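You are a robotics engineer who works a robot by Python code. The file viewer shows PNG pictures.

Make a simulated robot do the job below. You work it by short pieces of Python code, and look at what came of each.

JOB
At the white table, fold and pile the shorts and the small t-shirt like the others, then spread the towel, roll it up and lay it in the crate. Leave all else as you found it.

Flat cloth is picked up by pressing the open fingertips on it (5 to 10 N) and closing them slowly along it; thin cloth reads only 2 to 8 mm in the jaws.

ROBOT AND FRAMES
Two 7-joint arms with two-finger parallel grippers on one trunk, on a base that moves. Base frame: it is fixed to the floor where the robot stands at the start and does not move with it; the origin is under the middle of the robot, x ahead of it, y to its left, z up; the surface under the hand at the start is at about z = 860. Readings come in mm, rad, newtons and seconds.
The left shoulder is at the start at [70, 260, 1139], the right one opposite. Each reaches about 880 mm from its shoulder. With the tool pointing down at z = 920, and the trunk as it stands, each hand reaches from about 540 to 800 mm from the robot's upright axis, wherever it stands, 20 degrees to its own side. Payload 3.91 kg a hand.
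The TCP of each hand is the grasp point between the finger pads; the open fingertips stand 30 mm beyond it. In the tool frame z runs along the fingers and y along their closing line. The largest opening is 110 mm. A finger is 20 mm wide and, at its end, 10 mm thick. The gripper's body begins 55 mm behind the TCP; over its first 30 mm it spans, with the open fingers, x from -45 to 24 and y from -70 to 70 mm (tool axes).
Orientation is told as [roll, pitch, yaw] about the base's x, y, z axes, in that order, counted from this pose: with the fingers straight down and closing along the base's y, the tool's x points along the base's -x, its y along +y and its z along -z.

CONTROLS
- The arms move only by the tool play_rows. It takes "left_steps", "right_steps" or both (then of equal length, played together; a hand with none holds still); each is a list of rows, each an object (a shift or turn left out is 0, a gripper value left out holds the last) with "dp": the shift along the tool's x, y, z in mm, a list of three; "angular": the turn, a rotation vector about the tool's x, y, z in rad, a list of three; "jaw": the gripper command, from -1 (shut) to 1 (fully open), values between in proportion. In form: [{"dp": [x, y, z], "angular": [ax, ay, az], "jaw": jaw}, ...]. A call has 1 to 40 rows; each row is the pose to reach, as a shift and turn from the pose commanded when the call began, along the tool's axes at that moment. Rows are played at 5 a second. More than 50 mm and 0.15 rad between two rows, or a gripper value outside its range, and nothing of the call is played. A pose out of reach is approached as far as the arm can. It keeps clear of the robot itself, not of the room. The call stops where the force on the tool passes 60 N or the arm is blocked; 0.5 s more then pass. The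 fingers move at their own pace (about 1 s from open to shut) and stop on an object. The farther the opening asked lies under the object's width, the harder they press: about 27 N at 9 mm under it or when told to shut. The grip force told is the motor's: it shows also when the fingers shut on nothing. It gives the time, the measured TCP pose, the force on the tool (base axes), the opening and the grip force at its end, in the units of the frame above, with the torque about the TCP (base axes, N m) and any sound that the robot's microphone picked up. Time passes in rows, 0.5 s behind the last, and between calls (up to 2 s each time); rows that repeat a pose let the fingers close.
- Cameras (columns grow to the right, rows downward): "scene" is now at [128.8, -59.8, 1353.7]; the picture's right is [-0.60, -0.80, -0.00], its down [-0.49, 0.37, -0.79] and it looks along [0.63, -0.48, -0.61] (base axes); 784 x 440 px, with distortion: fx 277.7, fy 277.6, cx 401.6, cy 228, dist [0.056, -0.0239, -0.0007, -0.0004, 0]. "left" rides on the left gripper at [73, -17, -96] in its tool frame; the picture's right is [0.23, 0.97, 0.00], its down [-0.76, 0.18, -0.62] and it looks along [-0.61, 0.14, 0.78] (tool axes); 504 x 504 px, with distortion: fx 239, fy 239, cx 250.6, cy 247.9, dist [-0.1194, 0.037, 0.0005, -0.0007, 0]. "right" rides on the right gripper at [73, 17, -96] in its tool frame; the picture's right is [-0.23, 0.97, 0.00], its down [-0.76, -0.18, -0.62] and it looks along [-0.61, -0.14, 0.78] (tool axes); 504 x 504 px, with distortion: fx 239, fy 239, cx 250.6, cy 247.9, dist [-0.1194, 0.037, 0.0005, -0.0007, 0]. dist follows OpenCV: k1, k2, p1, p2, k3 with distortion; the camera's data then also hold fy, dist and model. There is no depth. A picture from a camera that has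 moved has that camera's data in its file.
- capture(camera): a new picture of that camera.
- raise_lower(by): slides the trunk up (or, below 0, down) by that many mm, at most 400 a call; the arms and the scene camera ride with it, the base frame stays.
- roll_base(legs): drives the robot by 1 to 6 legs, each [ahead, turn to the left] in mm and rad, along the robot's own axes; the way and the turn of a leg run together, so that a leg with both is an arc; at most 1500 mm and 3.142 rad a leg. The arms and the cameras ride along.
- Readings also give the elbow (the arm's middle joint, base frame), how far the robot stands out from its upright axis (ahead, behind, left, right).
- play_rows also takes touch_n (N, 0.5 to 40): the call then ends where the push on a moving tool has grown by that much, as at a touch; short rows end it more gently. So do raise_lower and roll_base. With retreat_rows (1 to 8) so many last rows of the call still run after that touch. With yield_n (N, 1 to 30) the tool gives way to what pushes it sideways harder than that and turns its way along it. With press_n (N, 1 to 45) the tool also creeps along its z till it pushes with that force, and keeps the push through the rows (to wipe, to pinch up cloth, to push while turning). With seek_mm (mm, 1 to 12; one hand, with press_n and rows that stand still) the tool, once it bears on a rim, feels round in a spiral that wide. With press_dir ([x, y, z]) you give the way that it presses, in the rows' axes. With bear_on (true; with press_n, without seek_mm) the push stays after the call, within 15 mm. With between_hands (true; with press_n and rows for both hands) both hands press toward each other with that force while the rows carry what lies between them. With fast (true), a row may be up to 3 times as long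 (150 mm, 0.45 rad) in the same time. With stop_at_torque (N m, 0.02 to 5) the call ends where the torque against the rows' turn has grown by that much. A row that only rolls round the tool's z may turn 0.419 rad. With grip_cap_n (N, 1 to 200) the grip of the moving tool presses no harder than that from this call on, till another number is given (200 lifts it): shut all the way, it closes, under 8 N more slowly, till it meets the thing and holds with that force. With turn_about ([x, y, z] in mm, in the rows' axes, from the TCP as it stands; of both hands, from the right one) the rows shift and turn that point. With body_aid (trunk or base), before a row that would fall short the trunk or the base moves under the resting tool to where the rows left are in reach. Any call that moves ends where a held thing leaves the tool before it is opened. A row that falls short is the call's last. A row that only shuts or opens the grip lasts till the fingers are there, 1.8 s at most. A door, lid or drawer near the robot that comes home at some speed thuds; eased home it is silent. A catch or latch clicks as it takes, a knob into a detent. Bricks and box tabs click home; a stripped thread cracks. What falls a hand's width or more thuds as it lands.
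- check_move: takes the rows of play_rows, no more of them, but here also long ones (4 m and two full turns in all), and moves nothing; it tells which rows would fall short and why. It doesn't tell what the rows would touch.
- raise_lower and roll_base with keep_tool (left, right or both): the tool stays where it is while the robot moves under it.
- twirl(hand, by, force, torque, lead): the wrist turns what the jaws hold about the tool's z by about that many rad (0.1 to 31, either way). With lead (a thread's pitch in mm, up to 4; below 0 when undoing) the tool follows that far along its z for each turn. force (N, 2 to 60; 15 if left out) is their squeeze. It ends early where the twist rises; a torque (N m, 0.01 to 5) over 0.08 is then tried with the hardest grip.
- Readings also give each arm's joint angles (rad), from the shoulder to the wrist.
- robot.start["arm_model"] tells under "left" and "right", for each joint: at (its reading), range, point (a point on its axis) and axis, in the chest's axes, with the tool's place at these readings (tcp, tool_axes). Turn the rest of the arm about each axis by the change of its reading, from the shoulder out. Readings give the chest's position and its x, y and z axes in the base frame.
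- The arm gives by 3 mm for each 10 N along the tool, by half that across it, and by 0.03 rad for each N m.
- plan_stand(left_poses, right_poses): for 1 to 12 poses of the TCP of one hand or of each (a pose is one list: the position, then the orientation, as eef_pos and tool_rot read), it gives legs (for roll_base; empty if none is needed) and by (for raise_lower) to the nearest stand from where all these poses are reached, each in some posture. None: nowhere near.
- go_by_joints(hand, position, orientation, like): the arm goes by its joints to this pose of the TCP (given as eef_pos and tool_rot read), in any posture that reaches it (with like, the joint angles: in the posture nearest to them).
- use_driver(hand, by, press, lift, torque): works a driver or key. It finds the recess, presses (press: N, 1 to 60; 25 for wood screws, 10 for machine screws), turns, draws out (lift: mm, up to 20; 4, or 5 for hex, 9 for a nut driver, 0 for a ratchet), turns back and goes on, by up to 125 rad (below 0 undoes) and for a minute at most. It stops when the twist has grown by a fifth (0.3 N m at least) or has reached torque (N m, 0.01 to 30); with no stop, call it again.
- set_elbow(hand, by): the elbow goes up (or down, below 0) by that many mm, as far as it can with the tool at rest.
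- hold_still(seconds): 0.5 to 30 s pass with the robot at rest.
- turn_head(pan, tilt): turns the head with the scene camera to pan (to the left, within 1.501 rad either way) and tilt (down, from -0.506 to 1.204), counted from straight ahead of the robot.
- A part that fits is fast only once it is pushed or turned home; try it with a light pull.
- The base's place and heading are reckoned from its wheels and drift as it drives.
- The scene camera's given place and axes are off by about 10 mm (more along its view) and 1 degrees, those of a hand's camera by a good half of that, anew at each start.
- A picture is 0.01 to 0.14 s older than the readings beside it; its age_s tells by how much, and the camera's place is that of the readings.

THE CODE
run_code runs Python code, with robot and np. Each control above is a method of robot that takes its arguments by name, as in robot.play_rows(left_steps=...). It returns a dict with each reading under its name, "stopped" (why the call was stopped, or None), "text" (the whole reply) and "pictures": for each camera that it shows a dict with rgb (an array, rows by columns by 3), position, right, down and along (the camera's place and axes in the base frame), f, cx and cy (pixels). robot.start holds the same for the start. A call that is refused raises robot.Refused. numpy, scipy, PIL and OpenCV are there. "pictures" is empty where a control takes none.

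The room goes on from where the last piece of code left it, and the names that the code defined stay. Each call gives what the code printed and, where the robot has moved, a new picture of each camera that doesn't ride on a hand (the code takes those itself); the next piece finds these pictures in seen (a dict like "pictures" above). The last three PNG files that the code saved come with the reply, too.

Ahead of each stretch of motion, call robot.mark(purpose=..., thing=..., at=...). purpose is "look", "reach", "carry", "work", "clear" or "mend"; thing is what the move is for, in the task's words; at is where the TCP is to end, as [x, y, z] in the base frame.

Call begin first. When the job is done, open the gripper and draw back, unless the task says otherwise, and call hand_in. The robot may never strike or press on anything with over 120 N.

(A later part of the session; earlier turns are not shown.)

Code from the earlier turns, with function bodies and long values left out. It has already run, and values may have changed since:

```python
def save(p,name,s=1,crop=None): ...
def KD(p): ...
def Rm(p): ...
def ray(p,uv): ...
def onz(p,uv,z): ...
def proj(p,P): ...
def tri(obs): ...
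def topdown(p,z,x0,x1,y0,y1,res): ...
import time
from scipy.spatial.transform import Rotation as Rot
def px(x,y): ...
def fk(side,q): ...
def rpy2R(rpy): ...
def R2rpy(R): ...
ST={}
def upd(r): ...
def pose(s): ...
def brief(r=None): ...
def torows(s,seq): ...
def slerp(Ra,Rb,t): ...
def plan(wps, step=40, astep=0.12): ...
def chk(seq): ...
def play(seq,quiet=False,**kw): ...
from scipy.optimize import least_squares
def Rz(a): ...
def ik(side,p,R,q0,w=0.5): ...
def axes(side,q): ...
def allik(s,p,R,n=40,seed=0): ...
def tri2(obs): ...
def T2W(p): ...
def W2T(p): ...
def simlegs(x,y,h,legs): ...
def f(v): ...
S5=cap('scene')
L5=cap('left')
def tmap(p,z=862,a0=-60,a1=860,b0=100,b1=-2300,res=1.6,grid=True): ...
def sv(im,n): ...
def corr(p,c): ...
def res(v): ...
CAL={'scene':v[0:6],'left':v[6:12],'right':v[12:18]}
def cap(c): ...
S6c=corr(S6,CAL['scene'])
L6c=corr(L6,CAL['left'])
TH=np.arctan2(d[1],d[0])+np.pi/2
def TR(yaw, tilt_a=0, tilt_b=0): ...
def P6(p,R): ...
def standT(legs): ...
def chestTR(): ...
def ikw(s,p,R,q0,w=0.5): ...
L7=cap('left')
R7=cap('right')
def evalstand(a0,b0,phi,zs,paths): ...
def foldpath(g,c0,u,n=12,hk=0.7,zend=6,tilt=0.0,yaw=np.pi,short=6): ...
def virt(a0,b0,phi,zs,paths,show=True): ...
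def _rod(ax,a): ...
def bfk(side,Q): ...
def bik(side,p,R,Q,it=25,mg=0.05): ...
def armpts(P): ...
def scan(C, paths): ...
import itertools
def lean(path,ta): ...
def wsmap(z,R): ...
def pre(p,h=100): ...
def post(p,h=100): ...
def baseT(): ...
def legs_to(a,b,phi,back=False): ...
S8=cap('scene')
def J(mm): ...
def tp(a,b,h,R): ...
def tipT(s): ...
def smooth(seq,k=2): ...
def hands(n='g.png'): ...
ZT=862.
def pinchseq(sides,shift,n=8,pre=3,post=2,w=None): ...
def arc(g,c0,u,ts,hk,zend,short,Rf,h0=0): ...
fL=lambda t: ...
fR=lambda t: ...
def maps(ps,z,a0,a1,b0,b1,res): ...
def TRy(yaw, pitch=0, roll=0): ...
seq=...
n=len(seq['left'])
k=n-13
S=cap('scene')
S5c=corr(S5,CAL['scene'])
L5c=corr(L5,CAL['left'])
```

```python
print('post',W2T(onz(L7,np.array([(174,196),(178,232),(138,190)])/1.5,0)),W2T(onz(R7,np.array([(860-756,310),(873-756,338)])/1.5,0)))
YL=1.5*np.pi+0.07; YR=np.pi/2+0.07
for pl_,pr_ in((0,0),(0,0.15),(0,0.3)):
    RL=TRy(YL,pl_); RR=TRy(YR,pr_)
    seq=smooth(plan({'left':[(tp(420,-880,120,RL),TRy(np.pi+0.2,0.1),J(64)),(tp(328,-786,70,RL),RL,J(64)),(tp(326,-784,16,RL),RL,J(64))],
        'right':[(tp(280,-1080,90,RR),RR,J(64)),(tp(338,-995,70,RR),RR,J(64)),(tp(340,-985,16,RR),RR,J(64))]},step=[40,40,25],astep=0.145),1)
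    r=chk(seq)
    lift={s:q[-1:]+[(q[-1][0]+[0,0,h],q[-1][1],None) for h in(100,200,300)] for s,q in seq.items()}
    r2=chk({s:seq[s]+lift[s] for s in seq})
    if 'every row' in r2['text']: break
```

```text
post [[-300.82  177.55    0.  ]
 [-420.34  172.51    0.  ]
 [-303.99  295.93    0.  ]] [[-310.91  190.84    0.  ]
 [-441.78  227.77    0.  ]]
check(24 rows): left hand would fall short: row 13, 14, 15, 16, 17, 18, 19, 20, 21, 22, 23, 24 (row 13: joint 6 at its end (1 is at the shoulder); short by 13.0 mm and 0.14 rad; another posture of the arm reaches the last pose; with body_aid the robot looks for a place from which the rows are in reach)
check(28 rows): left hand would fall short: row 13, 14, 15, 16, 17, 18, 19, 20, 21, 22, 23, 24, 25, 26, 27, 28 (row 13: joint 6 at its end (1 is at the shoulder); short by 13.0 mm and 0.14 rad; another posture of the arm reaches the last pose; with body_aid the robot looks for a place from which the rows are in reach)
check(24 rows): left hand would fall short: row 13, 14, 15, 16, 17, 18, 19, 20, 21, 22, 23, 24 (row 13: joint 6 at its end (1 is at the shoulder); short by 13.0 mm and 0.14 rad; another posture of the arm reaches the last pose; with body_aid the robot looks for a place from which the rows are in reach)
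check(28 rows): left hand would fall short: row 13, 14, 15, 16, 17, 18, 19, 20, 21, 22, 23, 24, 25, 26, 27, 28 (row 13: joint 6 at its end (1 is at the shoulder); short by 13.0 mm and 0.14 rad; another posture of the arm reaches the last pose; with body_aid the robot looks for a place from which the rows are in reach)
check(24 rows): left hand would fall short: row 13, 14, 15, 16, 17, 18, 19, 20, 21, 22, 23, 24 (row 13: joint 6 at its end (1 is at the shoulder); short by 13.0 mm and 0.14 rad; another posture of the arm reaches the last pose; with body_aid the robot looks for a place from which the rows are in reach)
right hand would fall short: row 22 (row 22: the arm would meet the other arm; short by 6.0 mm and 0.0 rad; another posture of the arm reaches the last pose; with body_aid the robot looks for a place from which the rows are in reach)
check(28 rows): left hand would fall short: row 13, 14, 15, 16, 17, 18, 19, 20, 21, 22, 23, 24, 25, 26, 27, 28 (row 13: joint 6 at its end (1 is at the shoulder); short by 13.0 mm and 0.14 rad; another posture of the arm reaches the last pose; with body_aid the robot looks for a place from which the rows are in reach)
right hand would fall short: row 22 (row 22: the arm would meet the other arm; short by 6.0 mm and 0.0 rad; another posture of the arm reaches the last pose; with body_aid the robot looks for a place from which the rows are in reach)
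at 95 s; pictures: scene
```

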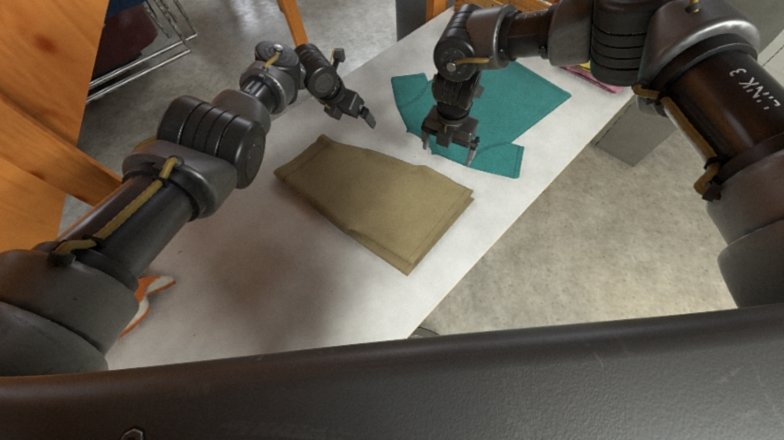

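```python
RL=TRy(YL); RR=TRy(YR)
p=tp(326,-782,100,RL); q,e=ikw('left',p,RL,[1.6,0.3,-2.0,1.8,-1.1,0,2.0]); print(q,e)
robot.mark(purpose='reach',thing='the shorts, across their middle',at=tp(326,-784,16,RL).tolist())
r=upd(robot.go_by_joints(hand='left',position=p.tolist(),orientation=R2rpy(RL).tolist(),like=q.tolist())); brief(r)
seq=smooth(plan({'left':[(tp(326,-784,65,RL),RL,J(64)),(tp(326,-784,16,RL),RL,J(64))],
        'right':[(tp(335,-990,65,RR),RR,J(64)),(tp(340,-985,16,RR),RR,J(64))]},step=[35,25]),1)
r2=chk({s:q+[(q[-1][0]+[0,0,h],q[-1][1],None) for h in(100,200,300)] for s,q in seq.items()})
```

```text
[ 1.6   0.26 -2.    1.76 -1.16 -0.05  2.25] 0.0003738319936029091
left [868.9, -1078.4, 992.4] [0.0, -0.005, -0.803] F [-0.3, 0.1, 0.0] gap 110.0 gf 0.1 elb [828.0, -868.9, 1358.0] q [1.607, 0.258, -2.009, 1.766, -1.14, -0.049, 2.26]
right [994.8, -1358.4, 962.5] [-0.002, 0.098, 2.557] F [-0.5, 0.0, 0.0] gap 110.0 gf 0.1 elb [830.0, -1504.0, 1324.0] q [1.518, 0.194, -2.011, 1.201, -1.133, 0.012, 0.054]
t 100.7 base [386.3, -1199.8, -0.003] out [680.0, 280.0, 400.0, 390.0] chest [385.0, -1197.7, 1356.8]
check(9 rows): every row is in reach
at 101 s; pictures: scene
```

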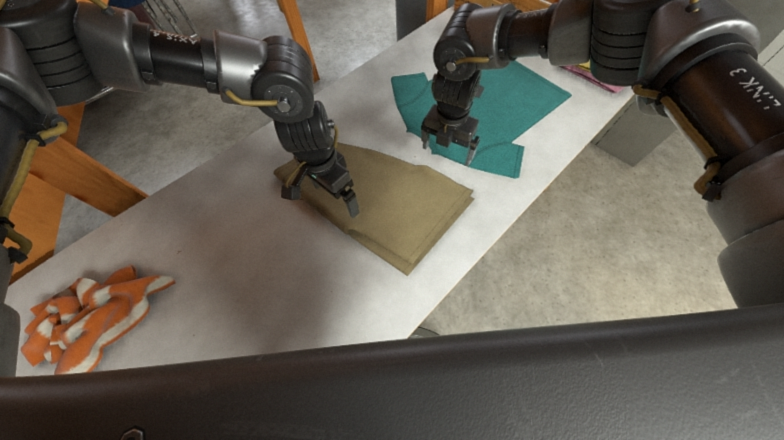

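```python
seq=smooth(plan({'left':[(tp(331,-788,65,RL),RL,J(60)),(tp(332,-790,14,RL),RL,J(60))],
        'right':[(tp(342,-990,65,RR),RR,J(60)),(tp(346,-985,14,RR),RR,J(60))]},step=[35,25]),1)
r=play(seq,quiet=True)
def pinch(sides,shift=0,down=6,pre=6,n=7,force=8,last=16,**kw):
    seq={}
    for s in sides:
        p,R=pose(s); g=ST[s+'_finger_gap']; sh=shift[s] if isinstance(shift,dict) else shift; p=p-[0,0,down]
        q=[(p,R,None)]*pre
        for k in range(1,n+1):
            gk=g+(last-g)*k/n; q.append((p+R[:,1]*sh*(g-gk)/2,R,J(gk)))
        q+=[(p+R[:,1]*sh*(g-6)/2,R,-1)]*3; seq[s]=q
    return play(seq,press_n=force,**kw)
robot.mark(purpose='work',thing='pinch the shorts at their middle',at=tp(332,-790,3,RL).tolist())
r=pinch(['left','right']); print(tipT('left'),tipT('right'))
L,R=hands()
```

```text
left [878.3, -1080.9, 897.5] [0.005, 0.004, -0.812] F [-0.6, 0.3, 0.9] gap 60.5 gf 0.1 elb [826.0, -893.0, 1291.0] q [1.431, 0.192, -2.1, 1.529, -1.018, -0.117, 2.103]
right [1013.4, -1221.4, 902.3] [0.002, 0.002, 2.333] F [-0.2, -0.2, -0.1] gap 59.6 gf 0.0 elb [782.0, -1305.0, 1243.0] q [1.307, -0.374, -2.576, 0.335, -0.897, 0.698, 0.33]
t 103.4 base [386.2, -1199.8, -0.003] out [690.0, 280.0, 380.0, 330.0] chest [385.0, -1197.9, 1358.6]
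>> right hand out of reach, approached as far as the arm can: row 1 (row 1: joint 3 at its end (1 is at the shoulder); short by 4.0 mm and 0.0 rad)
>> left joints allow a turn about the tool's z of: [5.236, -1.047]
>> right joints allow a turn about the tool's z of: [0.349, 0.0]
[ 331.94 -789.51    5.46] [ 345.61 -984.13   10.28]
at 103 s; pictures: scene, g.png
```

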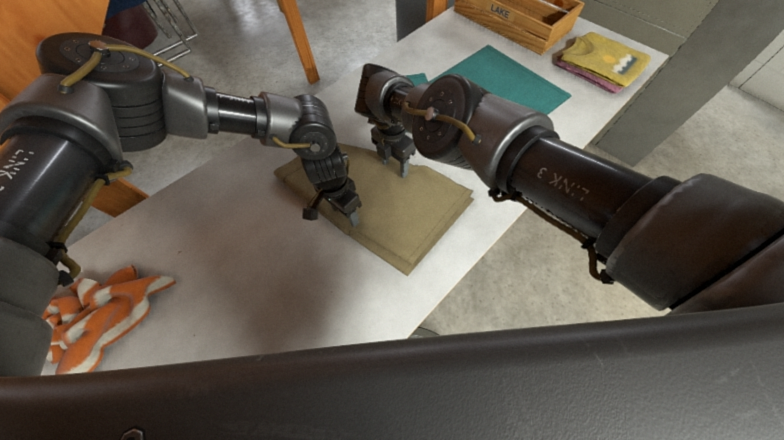

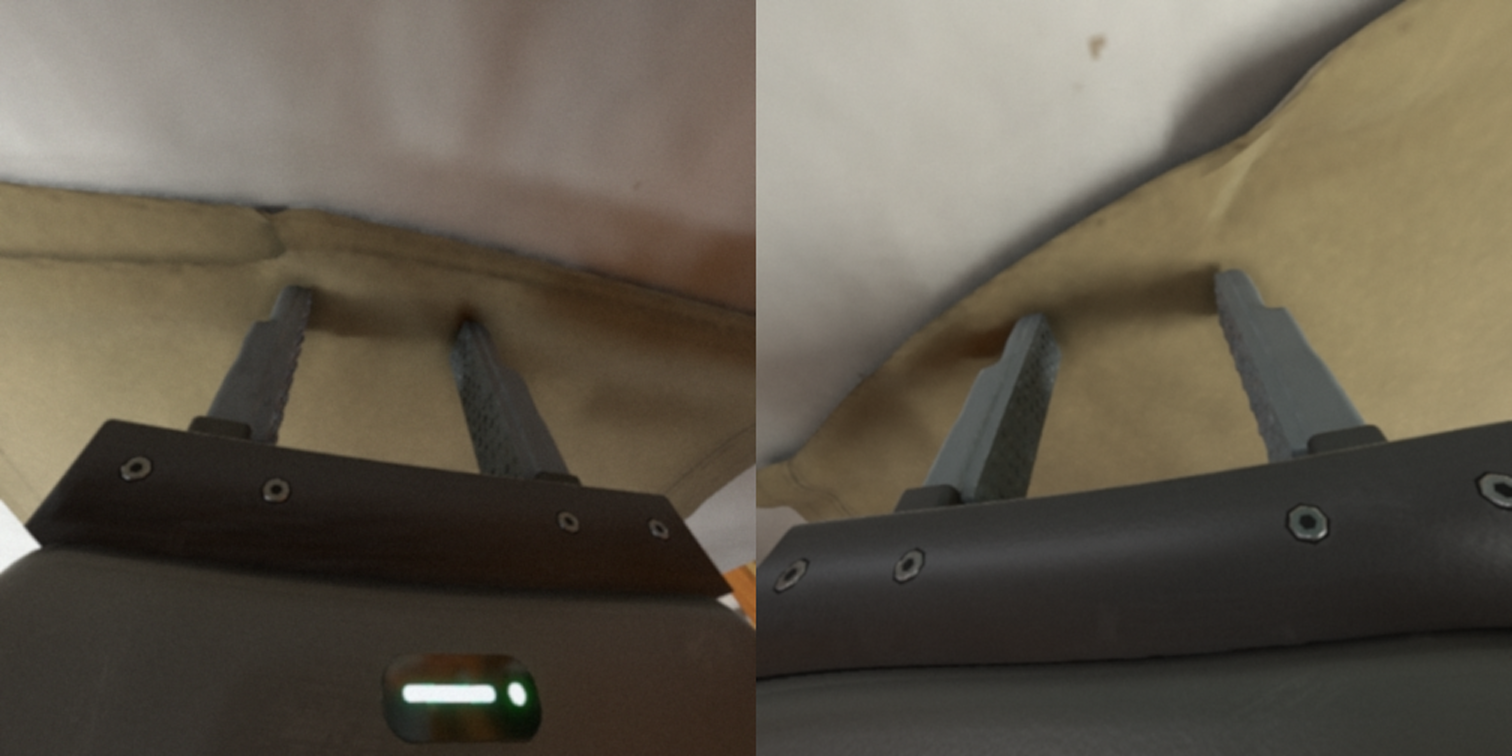

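```python
RR=TRy(YR,0.16)
seq=plan({'right':[(tp(345,-983,9,RR),RR,None)]},astep=0.09)
r=chk({'right':seq['right']+[(tp(345,-983,-8,RR),RR,None)]})
if 'every row' in r['text']:
    r=play(seq,quiet=True)
    r=pinch(['left','right'],down=1); print(tipT('left'),tipT('right'))
L,R=hands()
```

```text
check(3 rows): every row is in reach
left [878.4, -1081.7, 896.1] [0.009, -0.002, -0.805] F [0.5, -0.9, 8.8] gap 8.4 gf 22.6 elb [825.0, -893.0, 1288.0] q [1.424, 0.192, -2.094, 1.52, -1.016, -0.124, 2.101]
right [1011.3, -1217.6, 896.3] [0.0, 0.162, 2.339] F [-1.3, 0.8, 6.5] gap 9.2 gf 27.3 elb [776.0, -1292.0, 1243.0] q [1.304, -0.41, -2.555, 0.386, -0.958, 0.494, 0.353]
t 108.5 base [386.2, -1199.8, -0.003] out [680.0, 280.0, 380.0, 340.0] chest [382.8, -1198.0, 1358.1]
>> left joints allow a turn about the tool's z of: [5.236, -1.047]
>> right joints allow a turn about the tool's z of: [2.618, -3.316]
[ 331.63 -790.36    4.08] [ 346.84 -984.63    3.08]
at 109 s; pictures: scene, g.png
```

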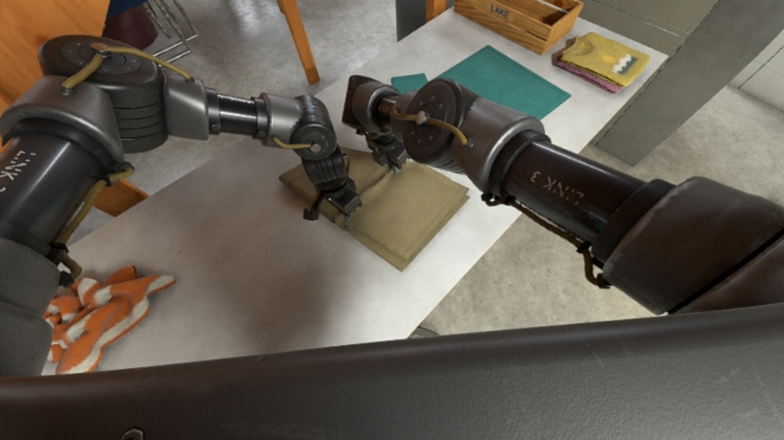

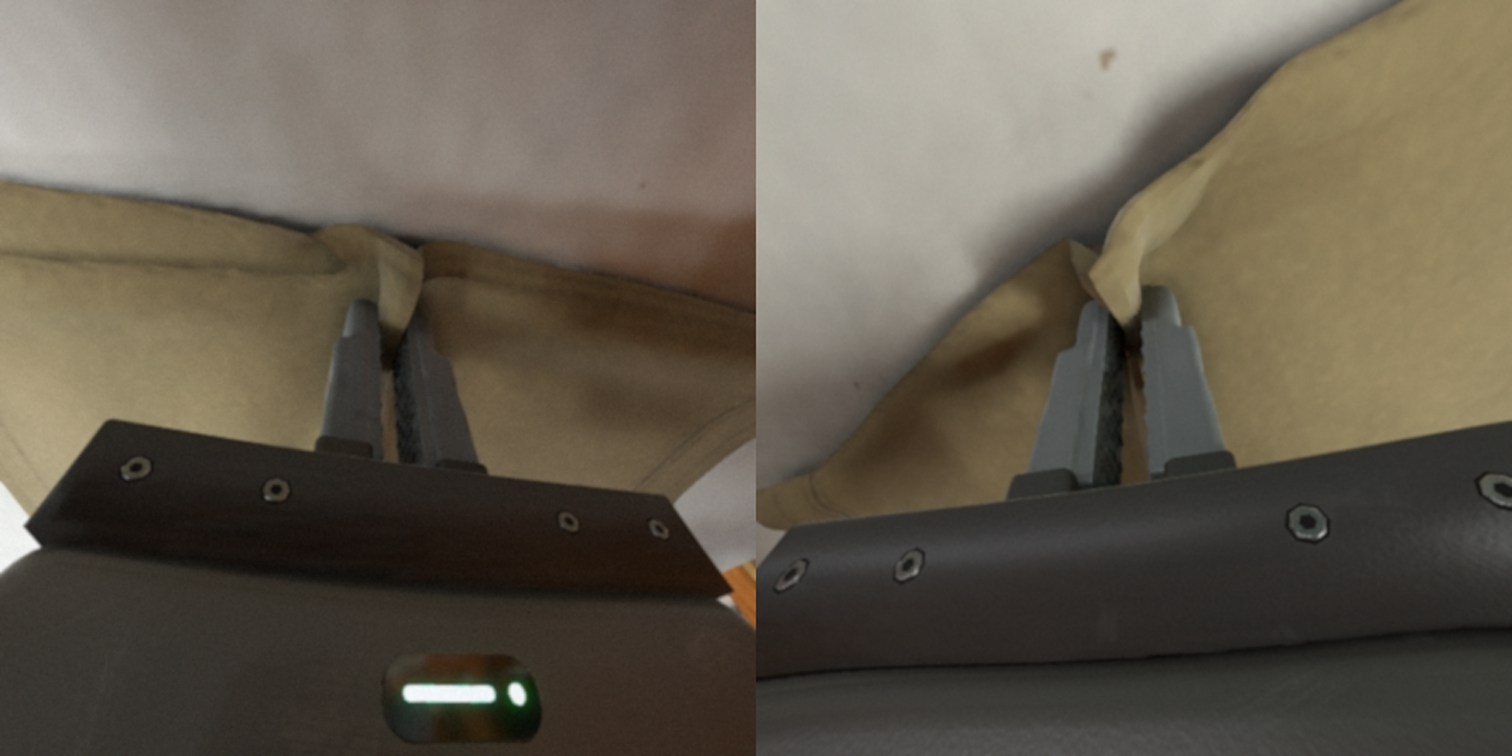

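```python
tl=tipT('left');tr=tipT('right')
seq=plan({'left':[(tp(tl[0],tl[1],25,RL),RL,-1),(tp(tl[0]-5,tl[1]+5,220,RL),RL,-1),(tp(tl[0]-30,tl[1]+30,315,RL),RL,-1)],'right':[(tp(tr[0],tr[1],25,RR),RR,-1),(tp(tr[0]-5,tr[1]+5,220,RR),RR,-1),(tp(tr[0]-30,tr[1]+30,315,RR),RR,-1)]},step=[12,28,28])
r=chk(seq)
if 'every row' in r['text']:
    robot.mark(purpose='carry',thing='the shorts, folding over their middle',at=seq['left'][-1][0].tolist())
    r=play(seq)
L,R=hands(); S=cap('scene'); save(S,'s.png',3,(200,20,600,340))
```

```text
check(13 rows): every row is in reach
left [838.9, -1076.3, 1203.4] [-0.011, 0.002, -0.808] F [0.1, -0.2, -1.4] gap 7.9 gf 20.9 elb [781.0, -848.0, 1530.0] q [2.086, 0.318, -1.899, 2.025, -1.206, 0.379, 2.459]
right [968.6, -1215.5, 1204.3] [-0.002, 0.157, 2.332] F [-0.8, 0.4, -1.1] gap 7.9 gf 24.7 elb [790.0, -1375.0, 1514.0] q [2.047, -0.15, -2.087, 1.251, -1.257, 0.497, 0.593]
t 112.5 base [386.2, -1199.8, -0.003] out [640.0, 280.0, 420.0, 320.0] chest [385.6, -1197.8, 1357.4]
>> left joints allow a turn about the tool's z of: [5.585, -0.524]
>> right joints allow a turn about the tool's z of: [2.443, -3.84]
at 114 s; pictures: scene, g.png, s.png
```

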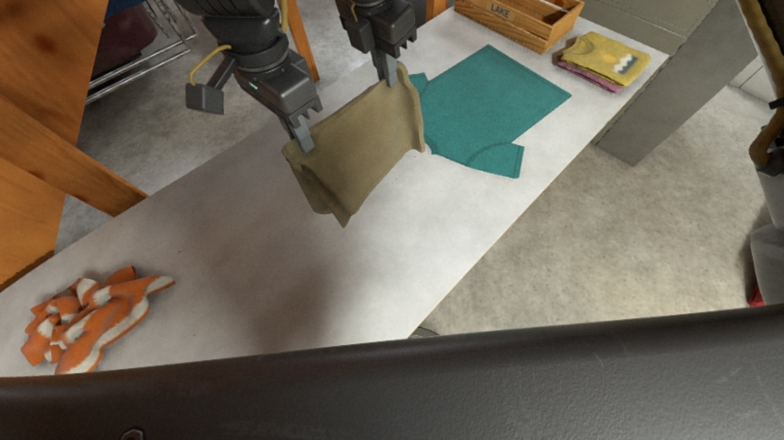

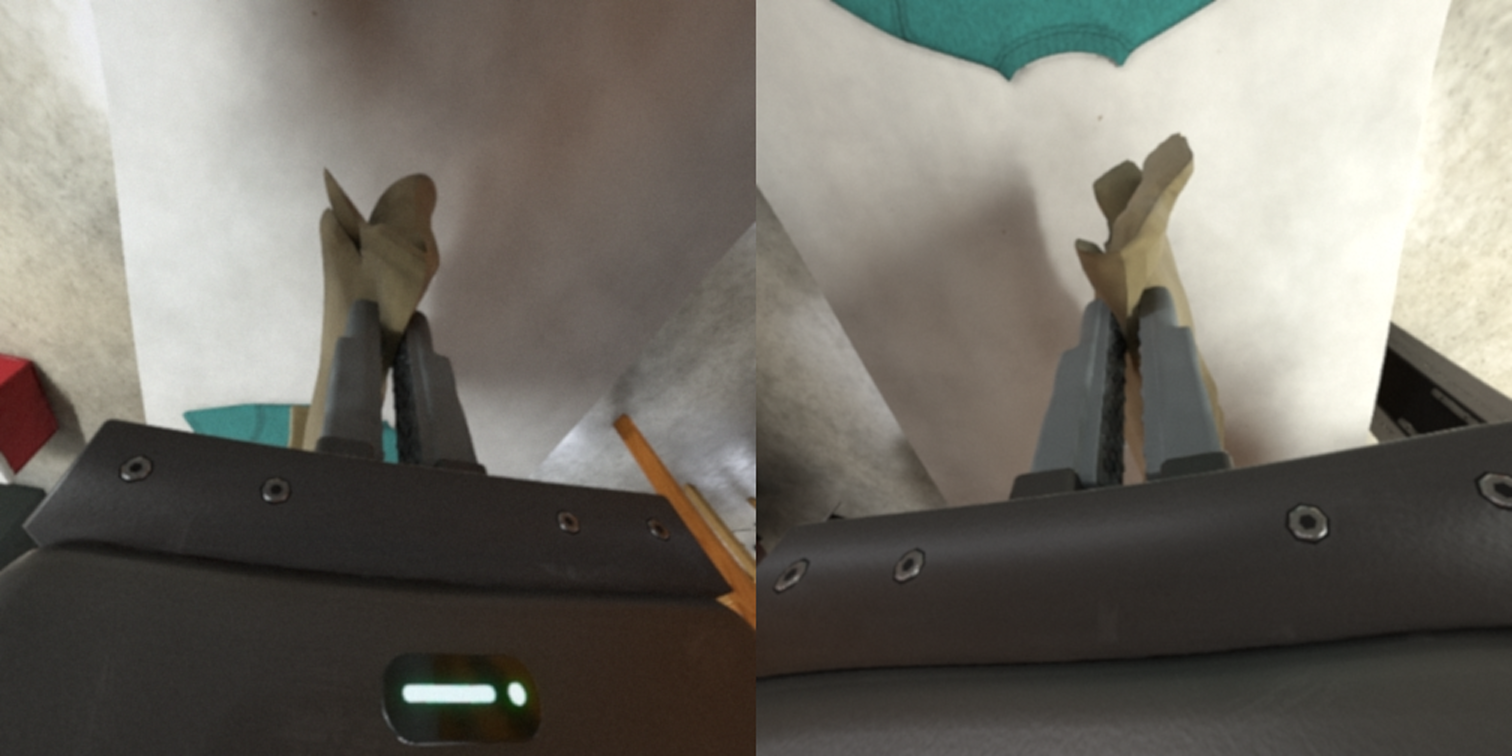

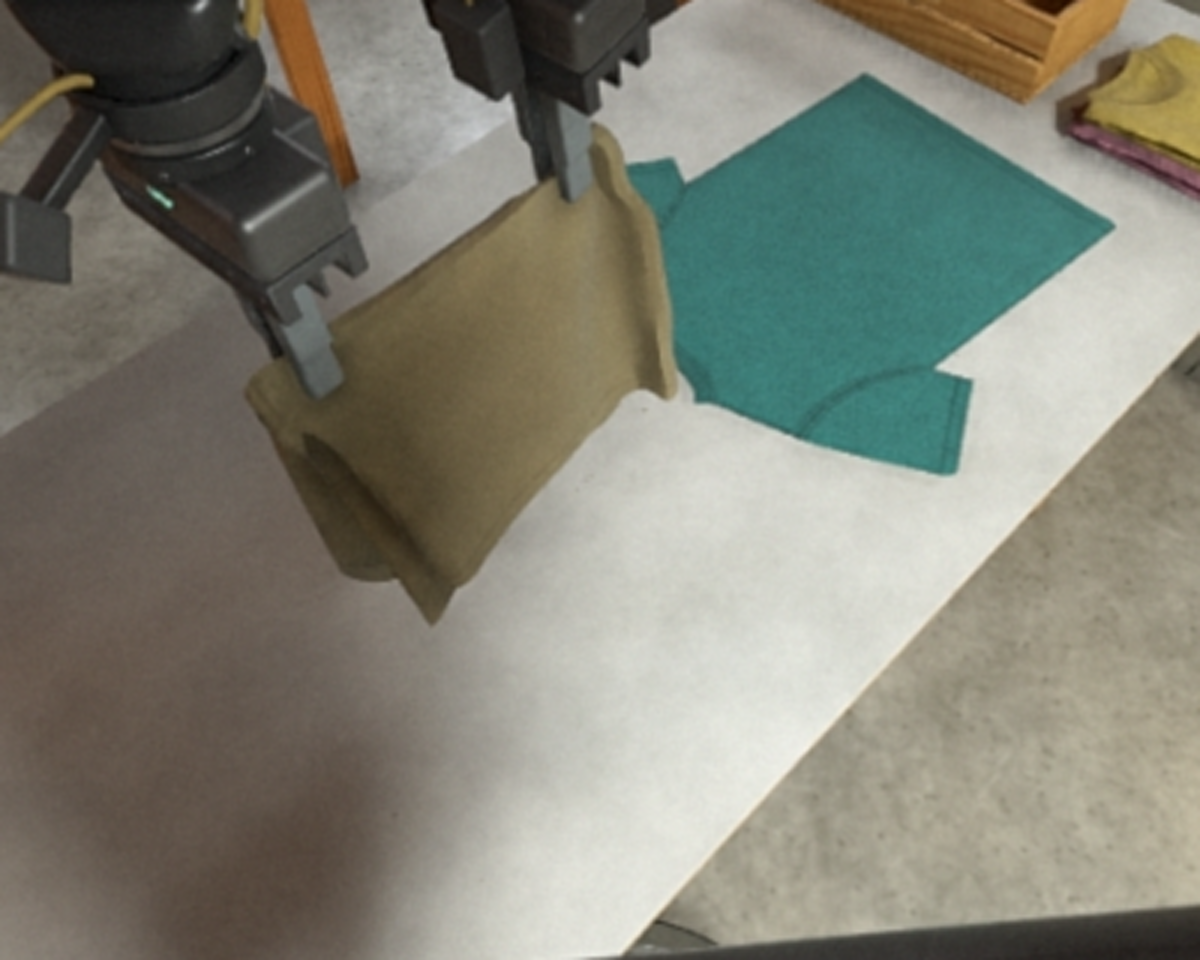

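```python
def Rlay(yaw,pitch,ta): return Rz(TH)@Rot.from_rotvec([0,-ta,0]).as_matrix()@Rz(-TH)@TRy(yaw,pitch)
def tq(a,b,h,R): return W2T(tp(a,b,h,R))
prof=[(335,315,0.25),(325,275,0.25),(250,205,0.4),(160,125,0.65),(82,56,1.0)]
def laypaths(prof,bl=-95,br=-290):
    return {'left':[(tq(a,bl,h,Rlay(1.5*np.pi,0,t)),Rlay(1.5*np.pi,0,t)) for a,h,t in prof],'right':[(tq(a,br,h,Rlay(np.pi/2,0.16,t)),Rlay(np.pi/2,0.16,t)) for a,h,t in prof]}
P=laypaths(prof)
C=np.array(list(itertools.product(np.arange(-560,-250,40),np.arange(-500,-150,40),np.arange(-0.2,0.8,0.1),[1358])))
QB=np.array([1.75,0.45,-1.95,1.7,-1.2,0,0.8])
e,bd,aa=scan(C,P); sc=e+np.maximum(0,90-bd)+np.maximum(0,150-aa)
for i in np.argsort(sc)[:40]: print(C[i],e[i].round(),bd[i].round(),aa[i].round())
```

```text
[-360.  -420.     0.2 1358. ] 46.0 174.0 153.0
[-320. -380.    0. 1358.] 48.0 153.0 158.0
[-360.  -380.     0.1 1358. ] 42.0 177.0 144.0
[-320.  -500.     0.3 1358. ] 51.0 186.0 156.0
[-320.  -460.     0.2 1358. ] 52.0 183.0 159.0
[-320.  -340.    -0.1 1358. ] 53.0 143.0 152.0
[-360.  -500.     0.3 1358. ] 50.0 187.0 146.0
[-400.  -380.     0.1 1358. ] 56.0 191.0 154.0
[-360.  -460.     0.2 1358. ] 57.0 168.0 166.0
[-400.  -420.     0.2 1358. ] 48.0 184.0 139.0
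[-280.  -340.    -0.1 1358. ] 59.0 138.0 148.0
[-360.  -420.     0.1 1358. ] 61.0 182.0 160.0
[-280.  -300.    -0.2 1358. ] 51.0 113.0 138.0
[-280. -380.    0. 1358.] 65.0 148.0 168.0
[-320.  -420.     0.1 1358. ] 53.0 157.0 138.0
[-400. -340.    0. 1358.] 66.0 188.0 153.0
[-360. -380.    0. 1358.] 66.0 171.0 150.0
[-400.  -500.     0.3 1358. ] 66.0 180.0 154.0
[-280.  -420.     0.1 1358. ] 68.0 158.0 156.0
[-280.  -500.     0.3 1358. ] 68.0 176.0 155.0
[-440.  -340.     0.1 1358. ] 57.0 246.0 138.0
[-280.  -340.    -0.2 1358. ] 69.0 127.0 165.0
[-320.  -460.     0.1 1358. ] 69.0 160.0 160.0
[-400.  -460.     0.3 1358. ] 45.0 196.0 125.0
[-440.  -420.     0.2 1358. ] 69.0 192.0 151.0
[-320.  -500.     0.2 1358. ] 70.0 172.0 159.0
[-440. -260.    0. 1358.] 49.0 227.0 128.0
[-400.  -460.     0.2 1358. ] 71.0 174.0 158.0
[-400.  -260.    -0.1 1358. ] 55.0 184.0 134.0
[-360. -340.    0. 1358.] 72.0 175.0 156.0
[-360.  -340.    -0.1 1358. ] 73.0 164.0 160.0
[-400. -260.    0. 1358.] 59.0 198.0 136.0
[-400. -300.    0. 1358.] 64.0 199.0 141.0
[-440.  -380.     0.1 1358. ] 75.0 195.0 157.0
[-320. -420.    0. 1358.] 72.0 147.0 146.0
[-280.  -380.    -0.1 1358. ] 77.0 134.0 160.0
[-320.  -380.    -0.1 1358. ] 77.0 139.0 158.0
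[-400.  -420.     0.1 1358. ] 80.0 178.0 160.0
[-440.  -380.     0.2 1358. ] 54.0 255.0 123.0
[-440.  -220.    -0.1 1358. ] 60.0 219.0 128.0
at 114 s; pictures: none, as the robot has not moved
```

```python
def dens(prof,n=3):
    P=np.array(prof,float); t=np.linspace(0,len(P)-1,(len(P)-1)*n+1)
    return np.c_[[np.interp(t,np.arange(len(P)),P[:,k]) for k in range(P.shape[1])]].T
import re
def short(t): return re.sub(r'; (with body_aid|another posture|no clear|the last pose|it does)[^)]*','',t).replace('(1 is at the shoulder)','')
for tend in(0.9,0.7):
  prof=[(335,315,0.25),(325,275,0.25),(250,205,0.35),(160,125,0.55),(82,56,tend)]
  P=laypaths(dens(prof))
  for st in[(-360,-420,0.25),(-400,-400,0.3),(-420,-340,0.15),(-440,-420,0.35),(-380,-480,0.4),(-320,-460,0.35)]:
    print(tend,st,short(virt(*st,1358,P)['text']))
```

```text
0.9 (-360, -420, 0.25) right hand would fall short: row 1, 2, 3, 11, 12, 13 (row 1: joint 2, 3 at its end ; short by 15.0 mm and 0.122 rad)
0.9 (-400, -400, 0.3) left hand would fall short: row 1, 2, 3, 4 (row 1: the arm would meet the other arm; short by 108.0 mm and 0.349 rad)
right hand would fall short: row 1, 2, 3, 4, 12, 13 (row 1: joint 3 at its end ; short by 30.0 mm and 0.192 rad)
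0.9 (-420, -340, 0.15) left hand would fall short: row 1, 2, 3, 4, 5 (row 1: the arm would meet the other arm; short by 78.0 mm and 0.227 rad)
right hand would fall short: row 1, 2, 3, 4, 5, 13 (row 1: joint 2, 3 at its end ; short by 55.0 mm and 0.297 rad)
0.9 (-440, -420, 0.35) left hand would fall short: row 1, 2, 3, 4, 5, 6 (row 1: the arm would meet the other arm; short by 170.0 mm and 0.506 rad)
right hand would fall short: row 1, 2, 3, 4, 5, 13 (row 1: joint 3 at its end ; short by 75.0 mm and 0.367 rad)
0.9 (-380, -480, 0.4) left hand would fall short: row 1, 2, 3, 4, 5 (row 1: the arm would meet the other arm; short by 154.0 mm and 0.524 rad)
right hand would fall short: row 1, 2, 3, 4, 12, 13 (row 1: joint 3 at its end ; short by 36.0 mm and 0.244 rad)
0.9 (-320, -460, 0.35) right hand would fall short: row 11, 12, 13 (row 11: joint 2, 5 at its end ; short by 25.0 mm and 0.07 rad)
0.7 (-360, -420, 0.25) right hand would fall short: row 1, 2, 3, 12, 13 (row 1: joint 2, 3 at its end ; short by 15.0 mm and 0.122 rad)
0.7 (-400, -400, 0.3) left hand would fall short: row 1, 2, 3, 4 (row 1: the arm would meet the other arm; short by 108.0 mm and 0.349 rad)
right hand would fall short: row 1, 2, 3, 4 (row 1: joint 3 at its end ; short by 30.0 mm and 0.192 rad)
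0.7 (-420, -340, 0.15) left hand would fall short: row 1, 2, 3, 4, 5 (row 1: the arm would meet the other arm; short by 78.0 mm and 0.227 rad)
right hand would fall short: row 1, 2, 3, 4, 5 (row 1: joint 2, 3 at its end ; short by 55.0 mm and 0.297 rad)
0.7 (-440, -420, 0.35) left hand would fall short: row 1, 2, 3, 4, 5, 6 (row 1: the arm would meet the other arm; short by 170.0 mm and 0.506 rad)
right hand would fall short: row 1, 2, 3, 4, 5 (row 1: joint 3 at its end ; short by 75.0 mm and 0.367 rad)
0.7 (-380, -480, 0.4) left hand would fall short: row 1, 2, 3, 4, 5 (row 1: the arm would meet the other arm; short by 154.0 mm and 0.524 rad)
right hand would fall short: row 1, 2, 3, 4, 13 (row 1: joint 3 at its end ; short by 36.0 mm and 0.244 rad)
0.7 (-320, -460, 0.35) right hand would fall short: row 11, 12, 13 (row 11: joint 2, 5 at its end ; short by 13.0 mm and 0.017 rad)
at 114 s; pictures: scene
```

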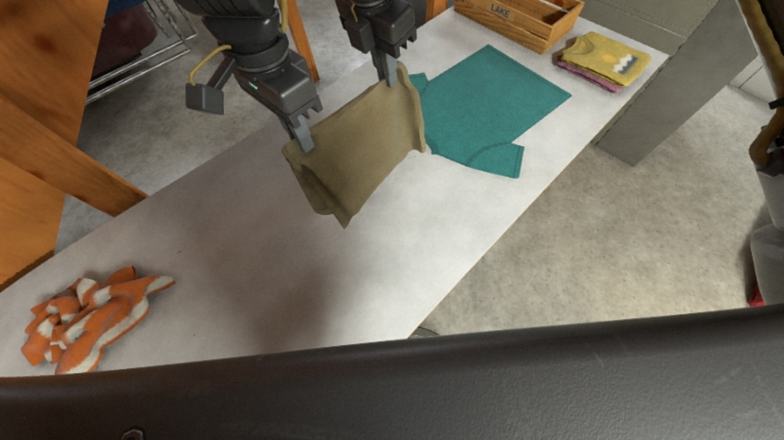

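```python
def laypaths(prof,bl=-95,br=-290,pr=0.03):
    return {'left':[(tq(a,bl,h,Rlay(1.5*np.pi,0,t)),Rlay(1.5*np.pi,0,t)) for a,h,t in prof],'right':[(tq(a,br,h,Rlay(np.pi/2,pr,t)),Rlay(np.pi/2,pr,t)) for a,h,t in prof]}
prof=[(332,300,0.45),(325,275,0.45),(250,205,0.5),(160,125,0.65),(82,56,0.85)]
P=laypaths(dens(prof,2)); t0=time.time()
for a0 in(-330,-370,-410):
  for b0,ph in((-460,0.35),(-460,0.45),(-420,0.3),(-420,0.38),(-380,0.22),(-380,0.3),(-340,0.15),(-340,0.22)):
    t=short(virt(a0,b0,ph,1358,P)['text']); print((a0,b0,ph),t.replace('hand would fall short','').replace('\n',' | '))
print(time.time()-t0)
```

```text
(-330, -460, 0.35) right : row 8, 9 (row 8: joint 2, 5 at its end ; short by 29.0 mm and 0.052 rad)
(-330, -460, 0.45) right : row 8, 9 (row 8: joint 2, 5 at its end ; short by 14.0 mm and 0.035 rad)
(-330, -420, 0.3) right : row 8, 9 (row 8: joint 2, 5 at its end ; short by 25.0 mm and 0.052 rad)
(-330, -420, 0.38) right : row 8, 9 (row 8: joint 2, 5 at its end ; short by 16.0 mm and 0.035 rad)
(-330, -380, 0.22) right : row 8, 9 (row 8: joint 2, 5 at its end ; short by 24.0 mm and 0.052 rad)
(-330, -380, 0.3) right : row 8, 9 (row 8: joint 2, 5 at its end ; short by 17.0 mm and 0.035 rad)
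(-330, -340, 0.15) right : row 8, 9 (row 8: joint 2, 5 at its end ; short by 19.0 mm and 0.035 rad)
(-330, -340, 0.22) right : row 8, 9 (row 8: joint 2, 5 at its end ; short by 16.0 mm and 0.035 rad)
(-370, -460, 0.35) right : row 9 (row 9: joint 2, 5 at its end ; short by 55.0 mm and 0.105 rad)
(-370, -460, 0.45) right : row 9 (row 9: joint 2, 5 at its end ; short by 40.0 mm and 0.087 rad)
(-370, -420, 0.3) right : row 9 (row 9: joint 2, 5 at its end ; short by 50.0 mm and 0.105 rad)
(-370, -420, 0.38) right : row 9 (row 9: joint 2, 5 at its end ; short by 42.0 mm and 0.087 rad)
(-370, -380, 0.22) right : row 9 (row 9: joint 2, 5 at its end ; short by 47.0 mm and 0.087 rad)
(-370, -380, 0.3) right : row 9 (row 9: joint 2, 5 at its end ; short by 43.0 mm and 0.087 rad)
(-370, -340, 0.15) left : row 9 (row 9: joint 3 at its end ; short by 6.0 mm and 0.017 rad) | right : row 9 (row 9: joint 2, 5 at its end ; short by 44.0 mm and 0.087 rad)
(-370, -340, 0.22) right : row 9 (row 9: joint 2, 5 at its end ; short by 41.0 mm and 0.087 rad)
(-410, -460, 0.35) left : row 1 (row 1: joint 3 at its end ; short by 6.0 mm and 0.017 rad) | right : row 9 (row 9: joint 2, 5 at its end ; short by 22.0 mm and 0.035 rad)
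(-410, -460, 0.45) left : row 1, 2, 3 (row 1: joint 3 at its end ; short by 42.0 mm and 0.14 rad) | right : row 9 (row 9: joint 2, 5 at its end ; short by 10.0 mm and 0.017 rad)
(-410, -420, 0.3) right : row 9 (row 9: joint 2, 5 at its end ; short by 18.0 mm and 0.035 rad)
(-410, -420, 0.38) left : row 1, 2 (row 1: joint 3 at its end ; short by 11.0 mm and 0.035 rad) | right : row 9 (row 9: joint 2, 5 at its end ; short by 10.0 mm and 0.017 rad)
(-410, -380, 0.22) right : row 9 (row 9: joint 2, 5 at its end ; short by 17.0 mm and 0.035 rad)
(-410, -380, 0.3) right : row 9 (row 9: joint 2, 5 at its end ; short by 11.0 mm and 0.017 rad)
(-410, -340, 0.15) right : row 9 (row 9: joint 2, 5 at its end ; short by 10.0 mm and 0.017 rad)
(-410, -340, 0.22) right : row 9 (row 9: joint 2, 5 at its end ; short by 10.0 mm and 0.017 rad)
4.9100940227508545
at 114 s; pictures: scene
```

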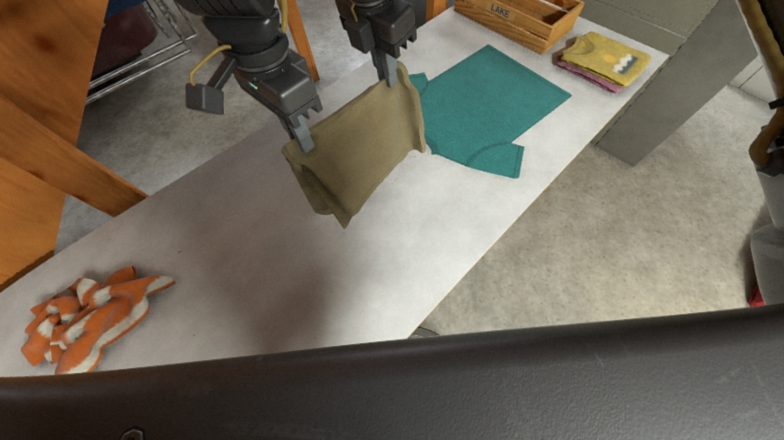

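```python
prof=[(332,300,0.55),(325,275,0.55),(250,205,0.55),(160,125,0.65),(82,56,0.8)]
P=laypaths(dens(prof,2),pr=0.0)
ok=[]
for st in[(-425,-380,0.26),(-435,-380,0.26),(-420,-370,0.24),(-440,-360,0.22)]:
    t=short(virt(*st,1358,P)['text']); print(st,t); ok.append('every' in t)
x,y,h=baseT()
def f(v):
    e=simlegs(x,y,h,[[v[0],0],[v[1],0.26-h]])[-1]; return e[:2]-[-430,-380]
v=least_squares(f,[-200,-100]).x; legs=[[float(v[0]),0.],[float(v[1]),float(0.26-h)]]; print(legs)
```

```text
(-425, -380, 0.26) every row is in reach
(-435, -380, 0.26) every row is in reach
(-420, -370, 0.24) every row is in reach
(-440, -360, 0.22) every row is in reach
[[-245.57475001881141, 0.0], [-127.715031798897, 0.9562759060251825]]
at 114 s; pictures: scene
```

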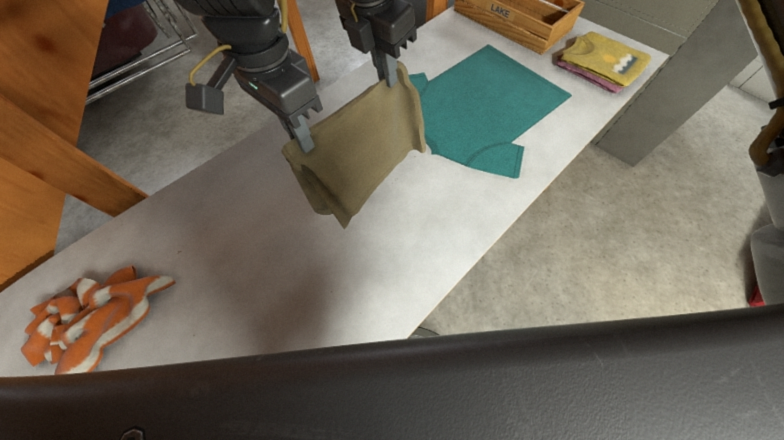

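```python
def follow(s,st,zs,path,q0):
    Rv=Rz(st[2]); cv=np.array([st[0],st[1],zs]); Q=np.array([q0],float); out=[]
    for p,R in path:
        Q,e,Pp=bik(s,(Rv.T@(p-cv))[None],(Rv.T@Rz(-TH)@R)[None],Q,it=25,mg=0.0); out.append((e[0],Pp[0]@Rv.T+cv,Q[0].copy()))
    return out
def postd(X): return np.linalg.norm(np.maximum(np.abs(X[...,:2]-[-365,237])-[65,63],0),axis=-1).min()
for st in[(-430,-380,0.26),(-420,-420,0.3),(-420,-450,0.33),(-410,-470,0.36)]:
    o=follow('left',st,1358,P['left'],ST['left_joint angles'])
    print(st,[int(postd(armpts(x[1][None])[0])) for x in o],o[-1][1][3].round(),short(virt(*st,1358,P)['text']))
```

```text
(-430, -380, 0.26) [258, 255, 252, 232, 217, 197, 183, 172, 164] [-115.   98. 1312.] every row is in reach
(-420, -420, 0.3) [287, 284, 282, 256, 236, 214, 195, 176, 158] [-146.   96. 1307.] every row is in reach
(-420, -450, 0.33) [317, 313, 310, 276, 253, 221, 195, 173, 151] [-176.   87. 1303.] every row is in reach
(-410, -470, 0.36) [332, 327, 323, 288, 261, 227, 199, 171, 143] [-190.   81. 1301.] every row is in reach
at 114 s; pictures: scene
```

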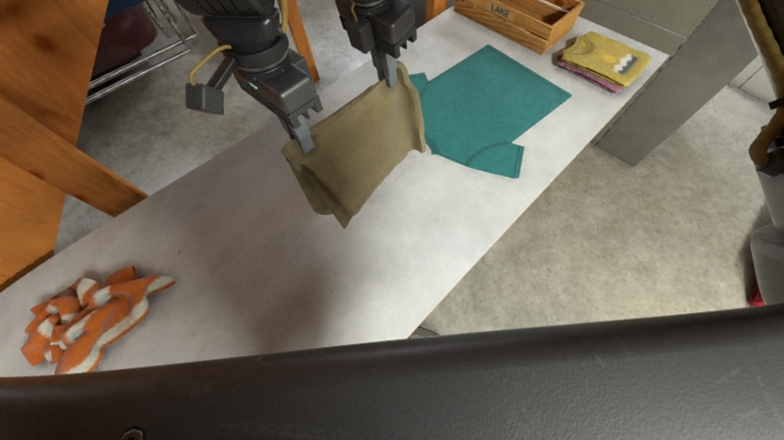

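```python
robot.mark(purpose='carry',thing='the shorts to their pile',at=tp(330,-95,300,RL).tolist())
r=upd(robot.roll_base(legs=legs)); brief(r); print(baseT(),tipT('left'),tipT('right'))
upd(robot.turn_head(pan=0.0,tilt=0.85))
S=cap('scene'); sv(tmap(S,897,a0=-50,a1=700,b0=100,b1=-700,res=0.8),'f.png')
```

```text
left [193.7, -814.0, 1203.3] [-0.012, 0.007, 0.14] F [0.5, 0.1, -1.2] gap 7.7 gf 20.6 elb [-25.0, -728.0, 1530.0] q [2.084, 0.314, -1.899, 2.016, -1.21, 0.384, 2.452]
right [381.5, -790.6, 1204.5] [0.0, 0.155, -2.998] F [-0.8, -0.3, -1.3] gap 7.5 gf 23.5 elb [408.0, -1028.0, 1514.0] q [2.047, -0.148, -2.084, 1.257, -1.257, 0.497, 0.59]
t 118.5 base [27.5, -1254.1, 0.951] out [630.0, 280.0, 420.0, 320.0] chest [27.6, -1253.4, 1357.4]
[-432.23 -377.68    0.25] [ -23.74 -146.59  311.23] [ 139.84 -251.04  311.32]
at 120 s; pictures: scene, f.png
```

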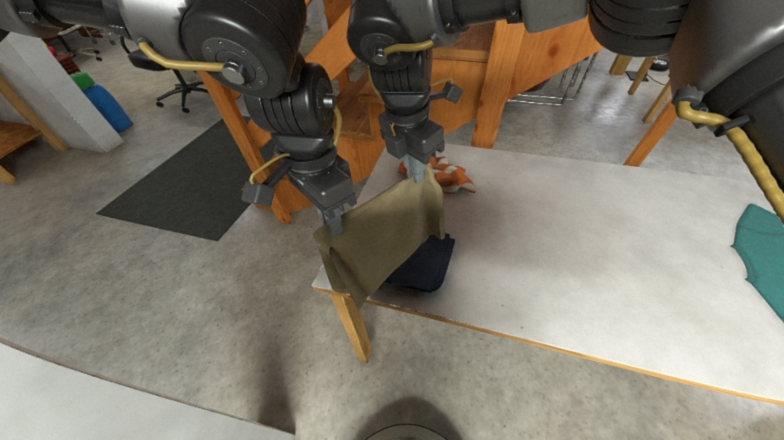

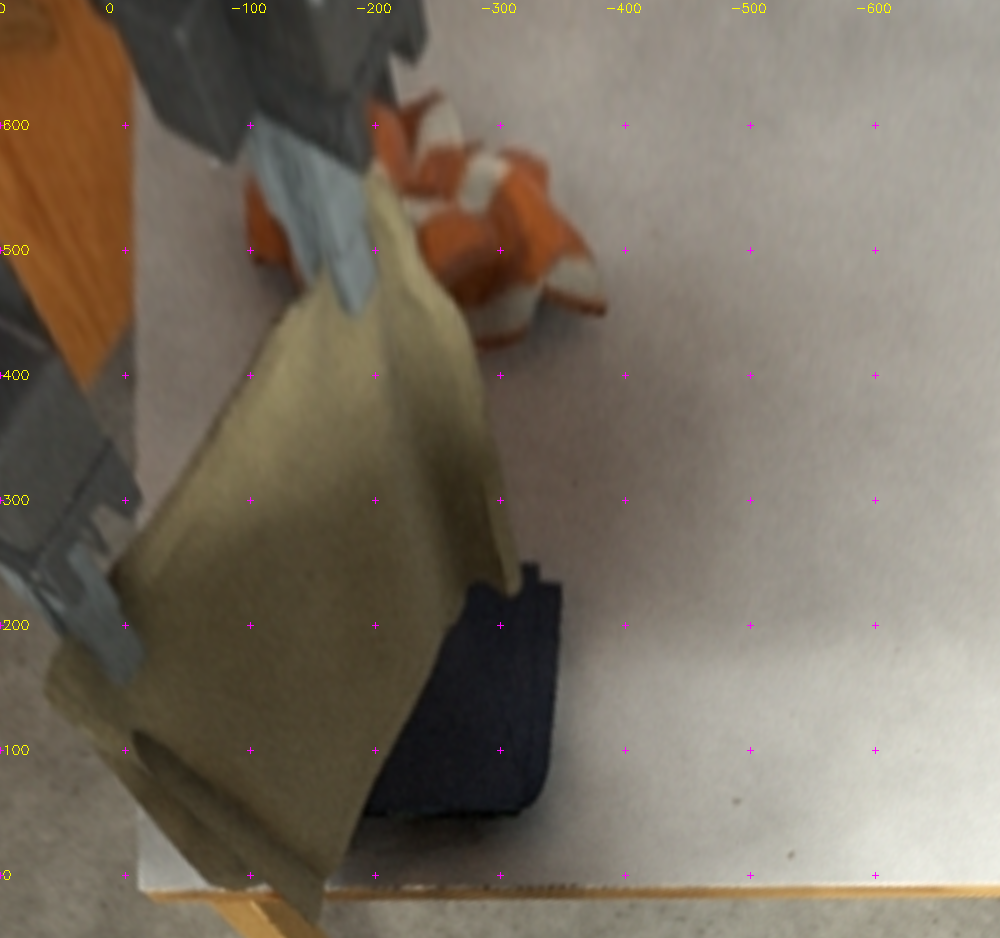

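```python
def rigid2(tl,Rl,tr,Rr,step=35,astep=0.1,ease=True,jaw=-1):
    # carry with both hands: the tips' middle goes straight, their line turns evenly
    l0=tipT('left');r0=tipT('right');tl=np.array(tl,float);tr=np.array(tr,float)
    m0=(l0+r0)/2;m1=(tl+tr)/2;d0=l0-r0;d1=tl-tr
    a0=np.arctan2(d0[1],d0[0]);a1=np.arctan2(d1[1],d1[0]);da=(a1-a0+np.pi)%(2*np.pi)-np.pi
    Rl0=pose('left')[1];Rr0=pose('right')[1]
    ang=max(Rot.from_matrix(Rl0.T@Rl).magnitude(),Rot.from_matrix(Rr0.T@Rr).magnitude())
    n=int(np.ceil(max(max(np.linalg.norm(tl-l0),np.linalg.norm(tr-r0))/step,ang/astep,1)*(1.25 if ease else 1)))
    seq={'left':[],'right':[]}
    for k in range(1,n+1):
        t=k/n
        if ease: t=0.5*t+0.5*(3*t*t-2*t**3)
        m=m0+(m1-m0)*t; w=np.hypot(*d0[:2])*(1-t)+np.hypot(*d1[:2])*t; a=a0+da*t; d=np.array([w*np.cos(a),w*np.sin(a),d0[2]*(1-t)+d1[2]*t])/2
        A=slerp(Rl0,Rl,t);B=slerp(Rr0,Rr,t)
        seq['left'].append((tp(*(m+d),A),A,jaw)); seq['right'].append((tp(*(m-d),B),B,jaw))
    return seq
BL,BR=-90,-285
seq=rigid2((320,BL,300),Rlay(1.5*np.pi,0,0.55),(320,BR,300),Rlay(np.pi/2,0,0.55))
r=chk(seq)
if 'every row' in r['text']: r=play(seq)
L,R=hands(); S=cap('scene'); save(S,'s.png',3,(200,20,600,340)); print(tipT('left'),tipT('right'),W2T(ST['left_elbow']))
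```

```text
check(15 rows): every row is in reach
left [409.7, -560.2, 1187.4] [0.552, -0.003, -0.881] F [0.5, -1.5, -1.1] gap 7.0 gf 18.4 elb [89.0, -757.0, 1443.0] q [1.848, 0.01, -2.204, 0.84, -0.798, 0.267, 0.789]
right [535.0, -709.4, 1187.4] [-0.553, 0.003, 2.269] F [-1.0, 0.2, -0.9] gap 7.3 gf 22.8 elb [460.0, -1029.0, 1451.0] q [1.861, -0.031, -2.054, 0.977, -1.155, -0.019, 1.293]
t 124.7 base [27.5, -1254.1, 0.951] out [820.0, 280.0, 330.0, 320.0] chest [26.7, -1252.9, 1357.6]
>> left joints allow a turn about the tool's z of: [4.014, -5.76]
>> right joints allow a turn about the tool's z of: [2.094, -4.538]
[320.77 -89.8  299.83] [ 321.57 -284.5   299.84] [ -67.33  -35.58 1443.  ]
at 126 s; pictures: scene, g.png, s.png
```

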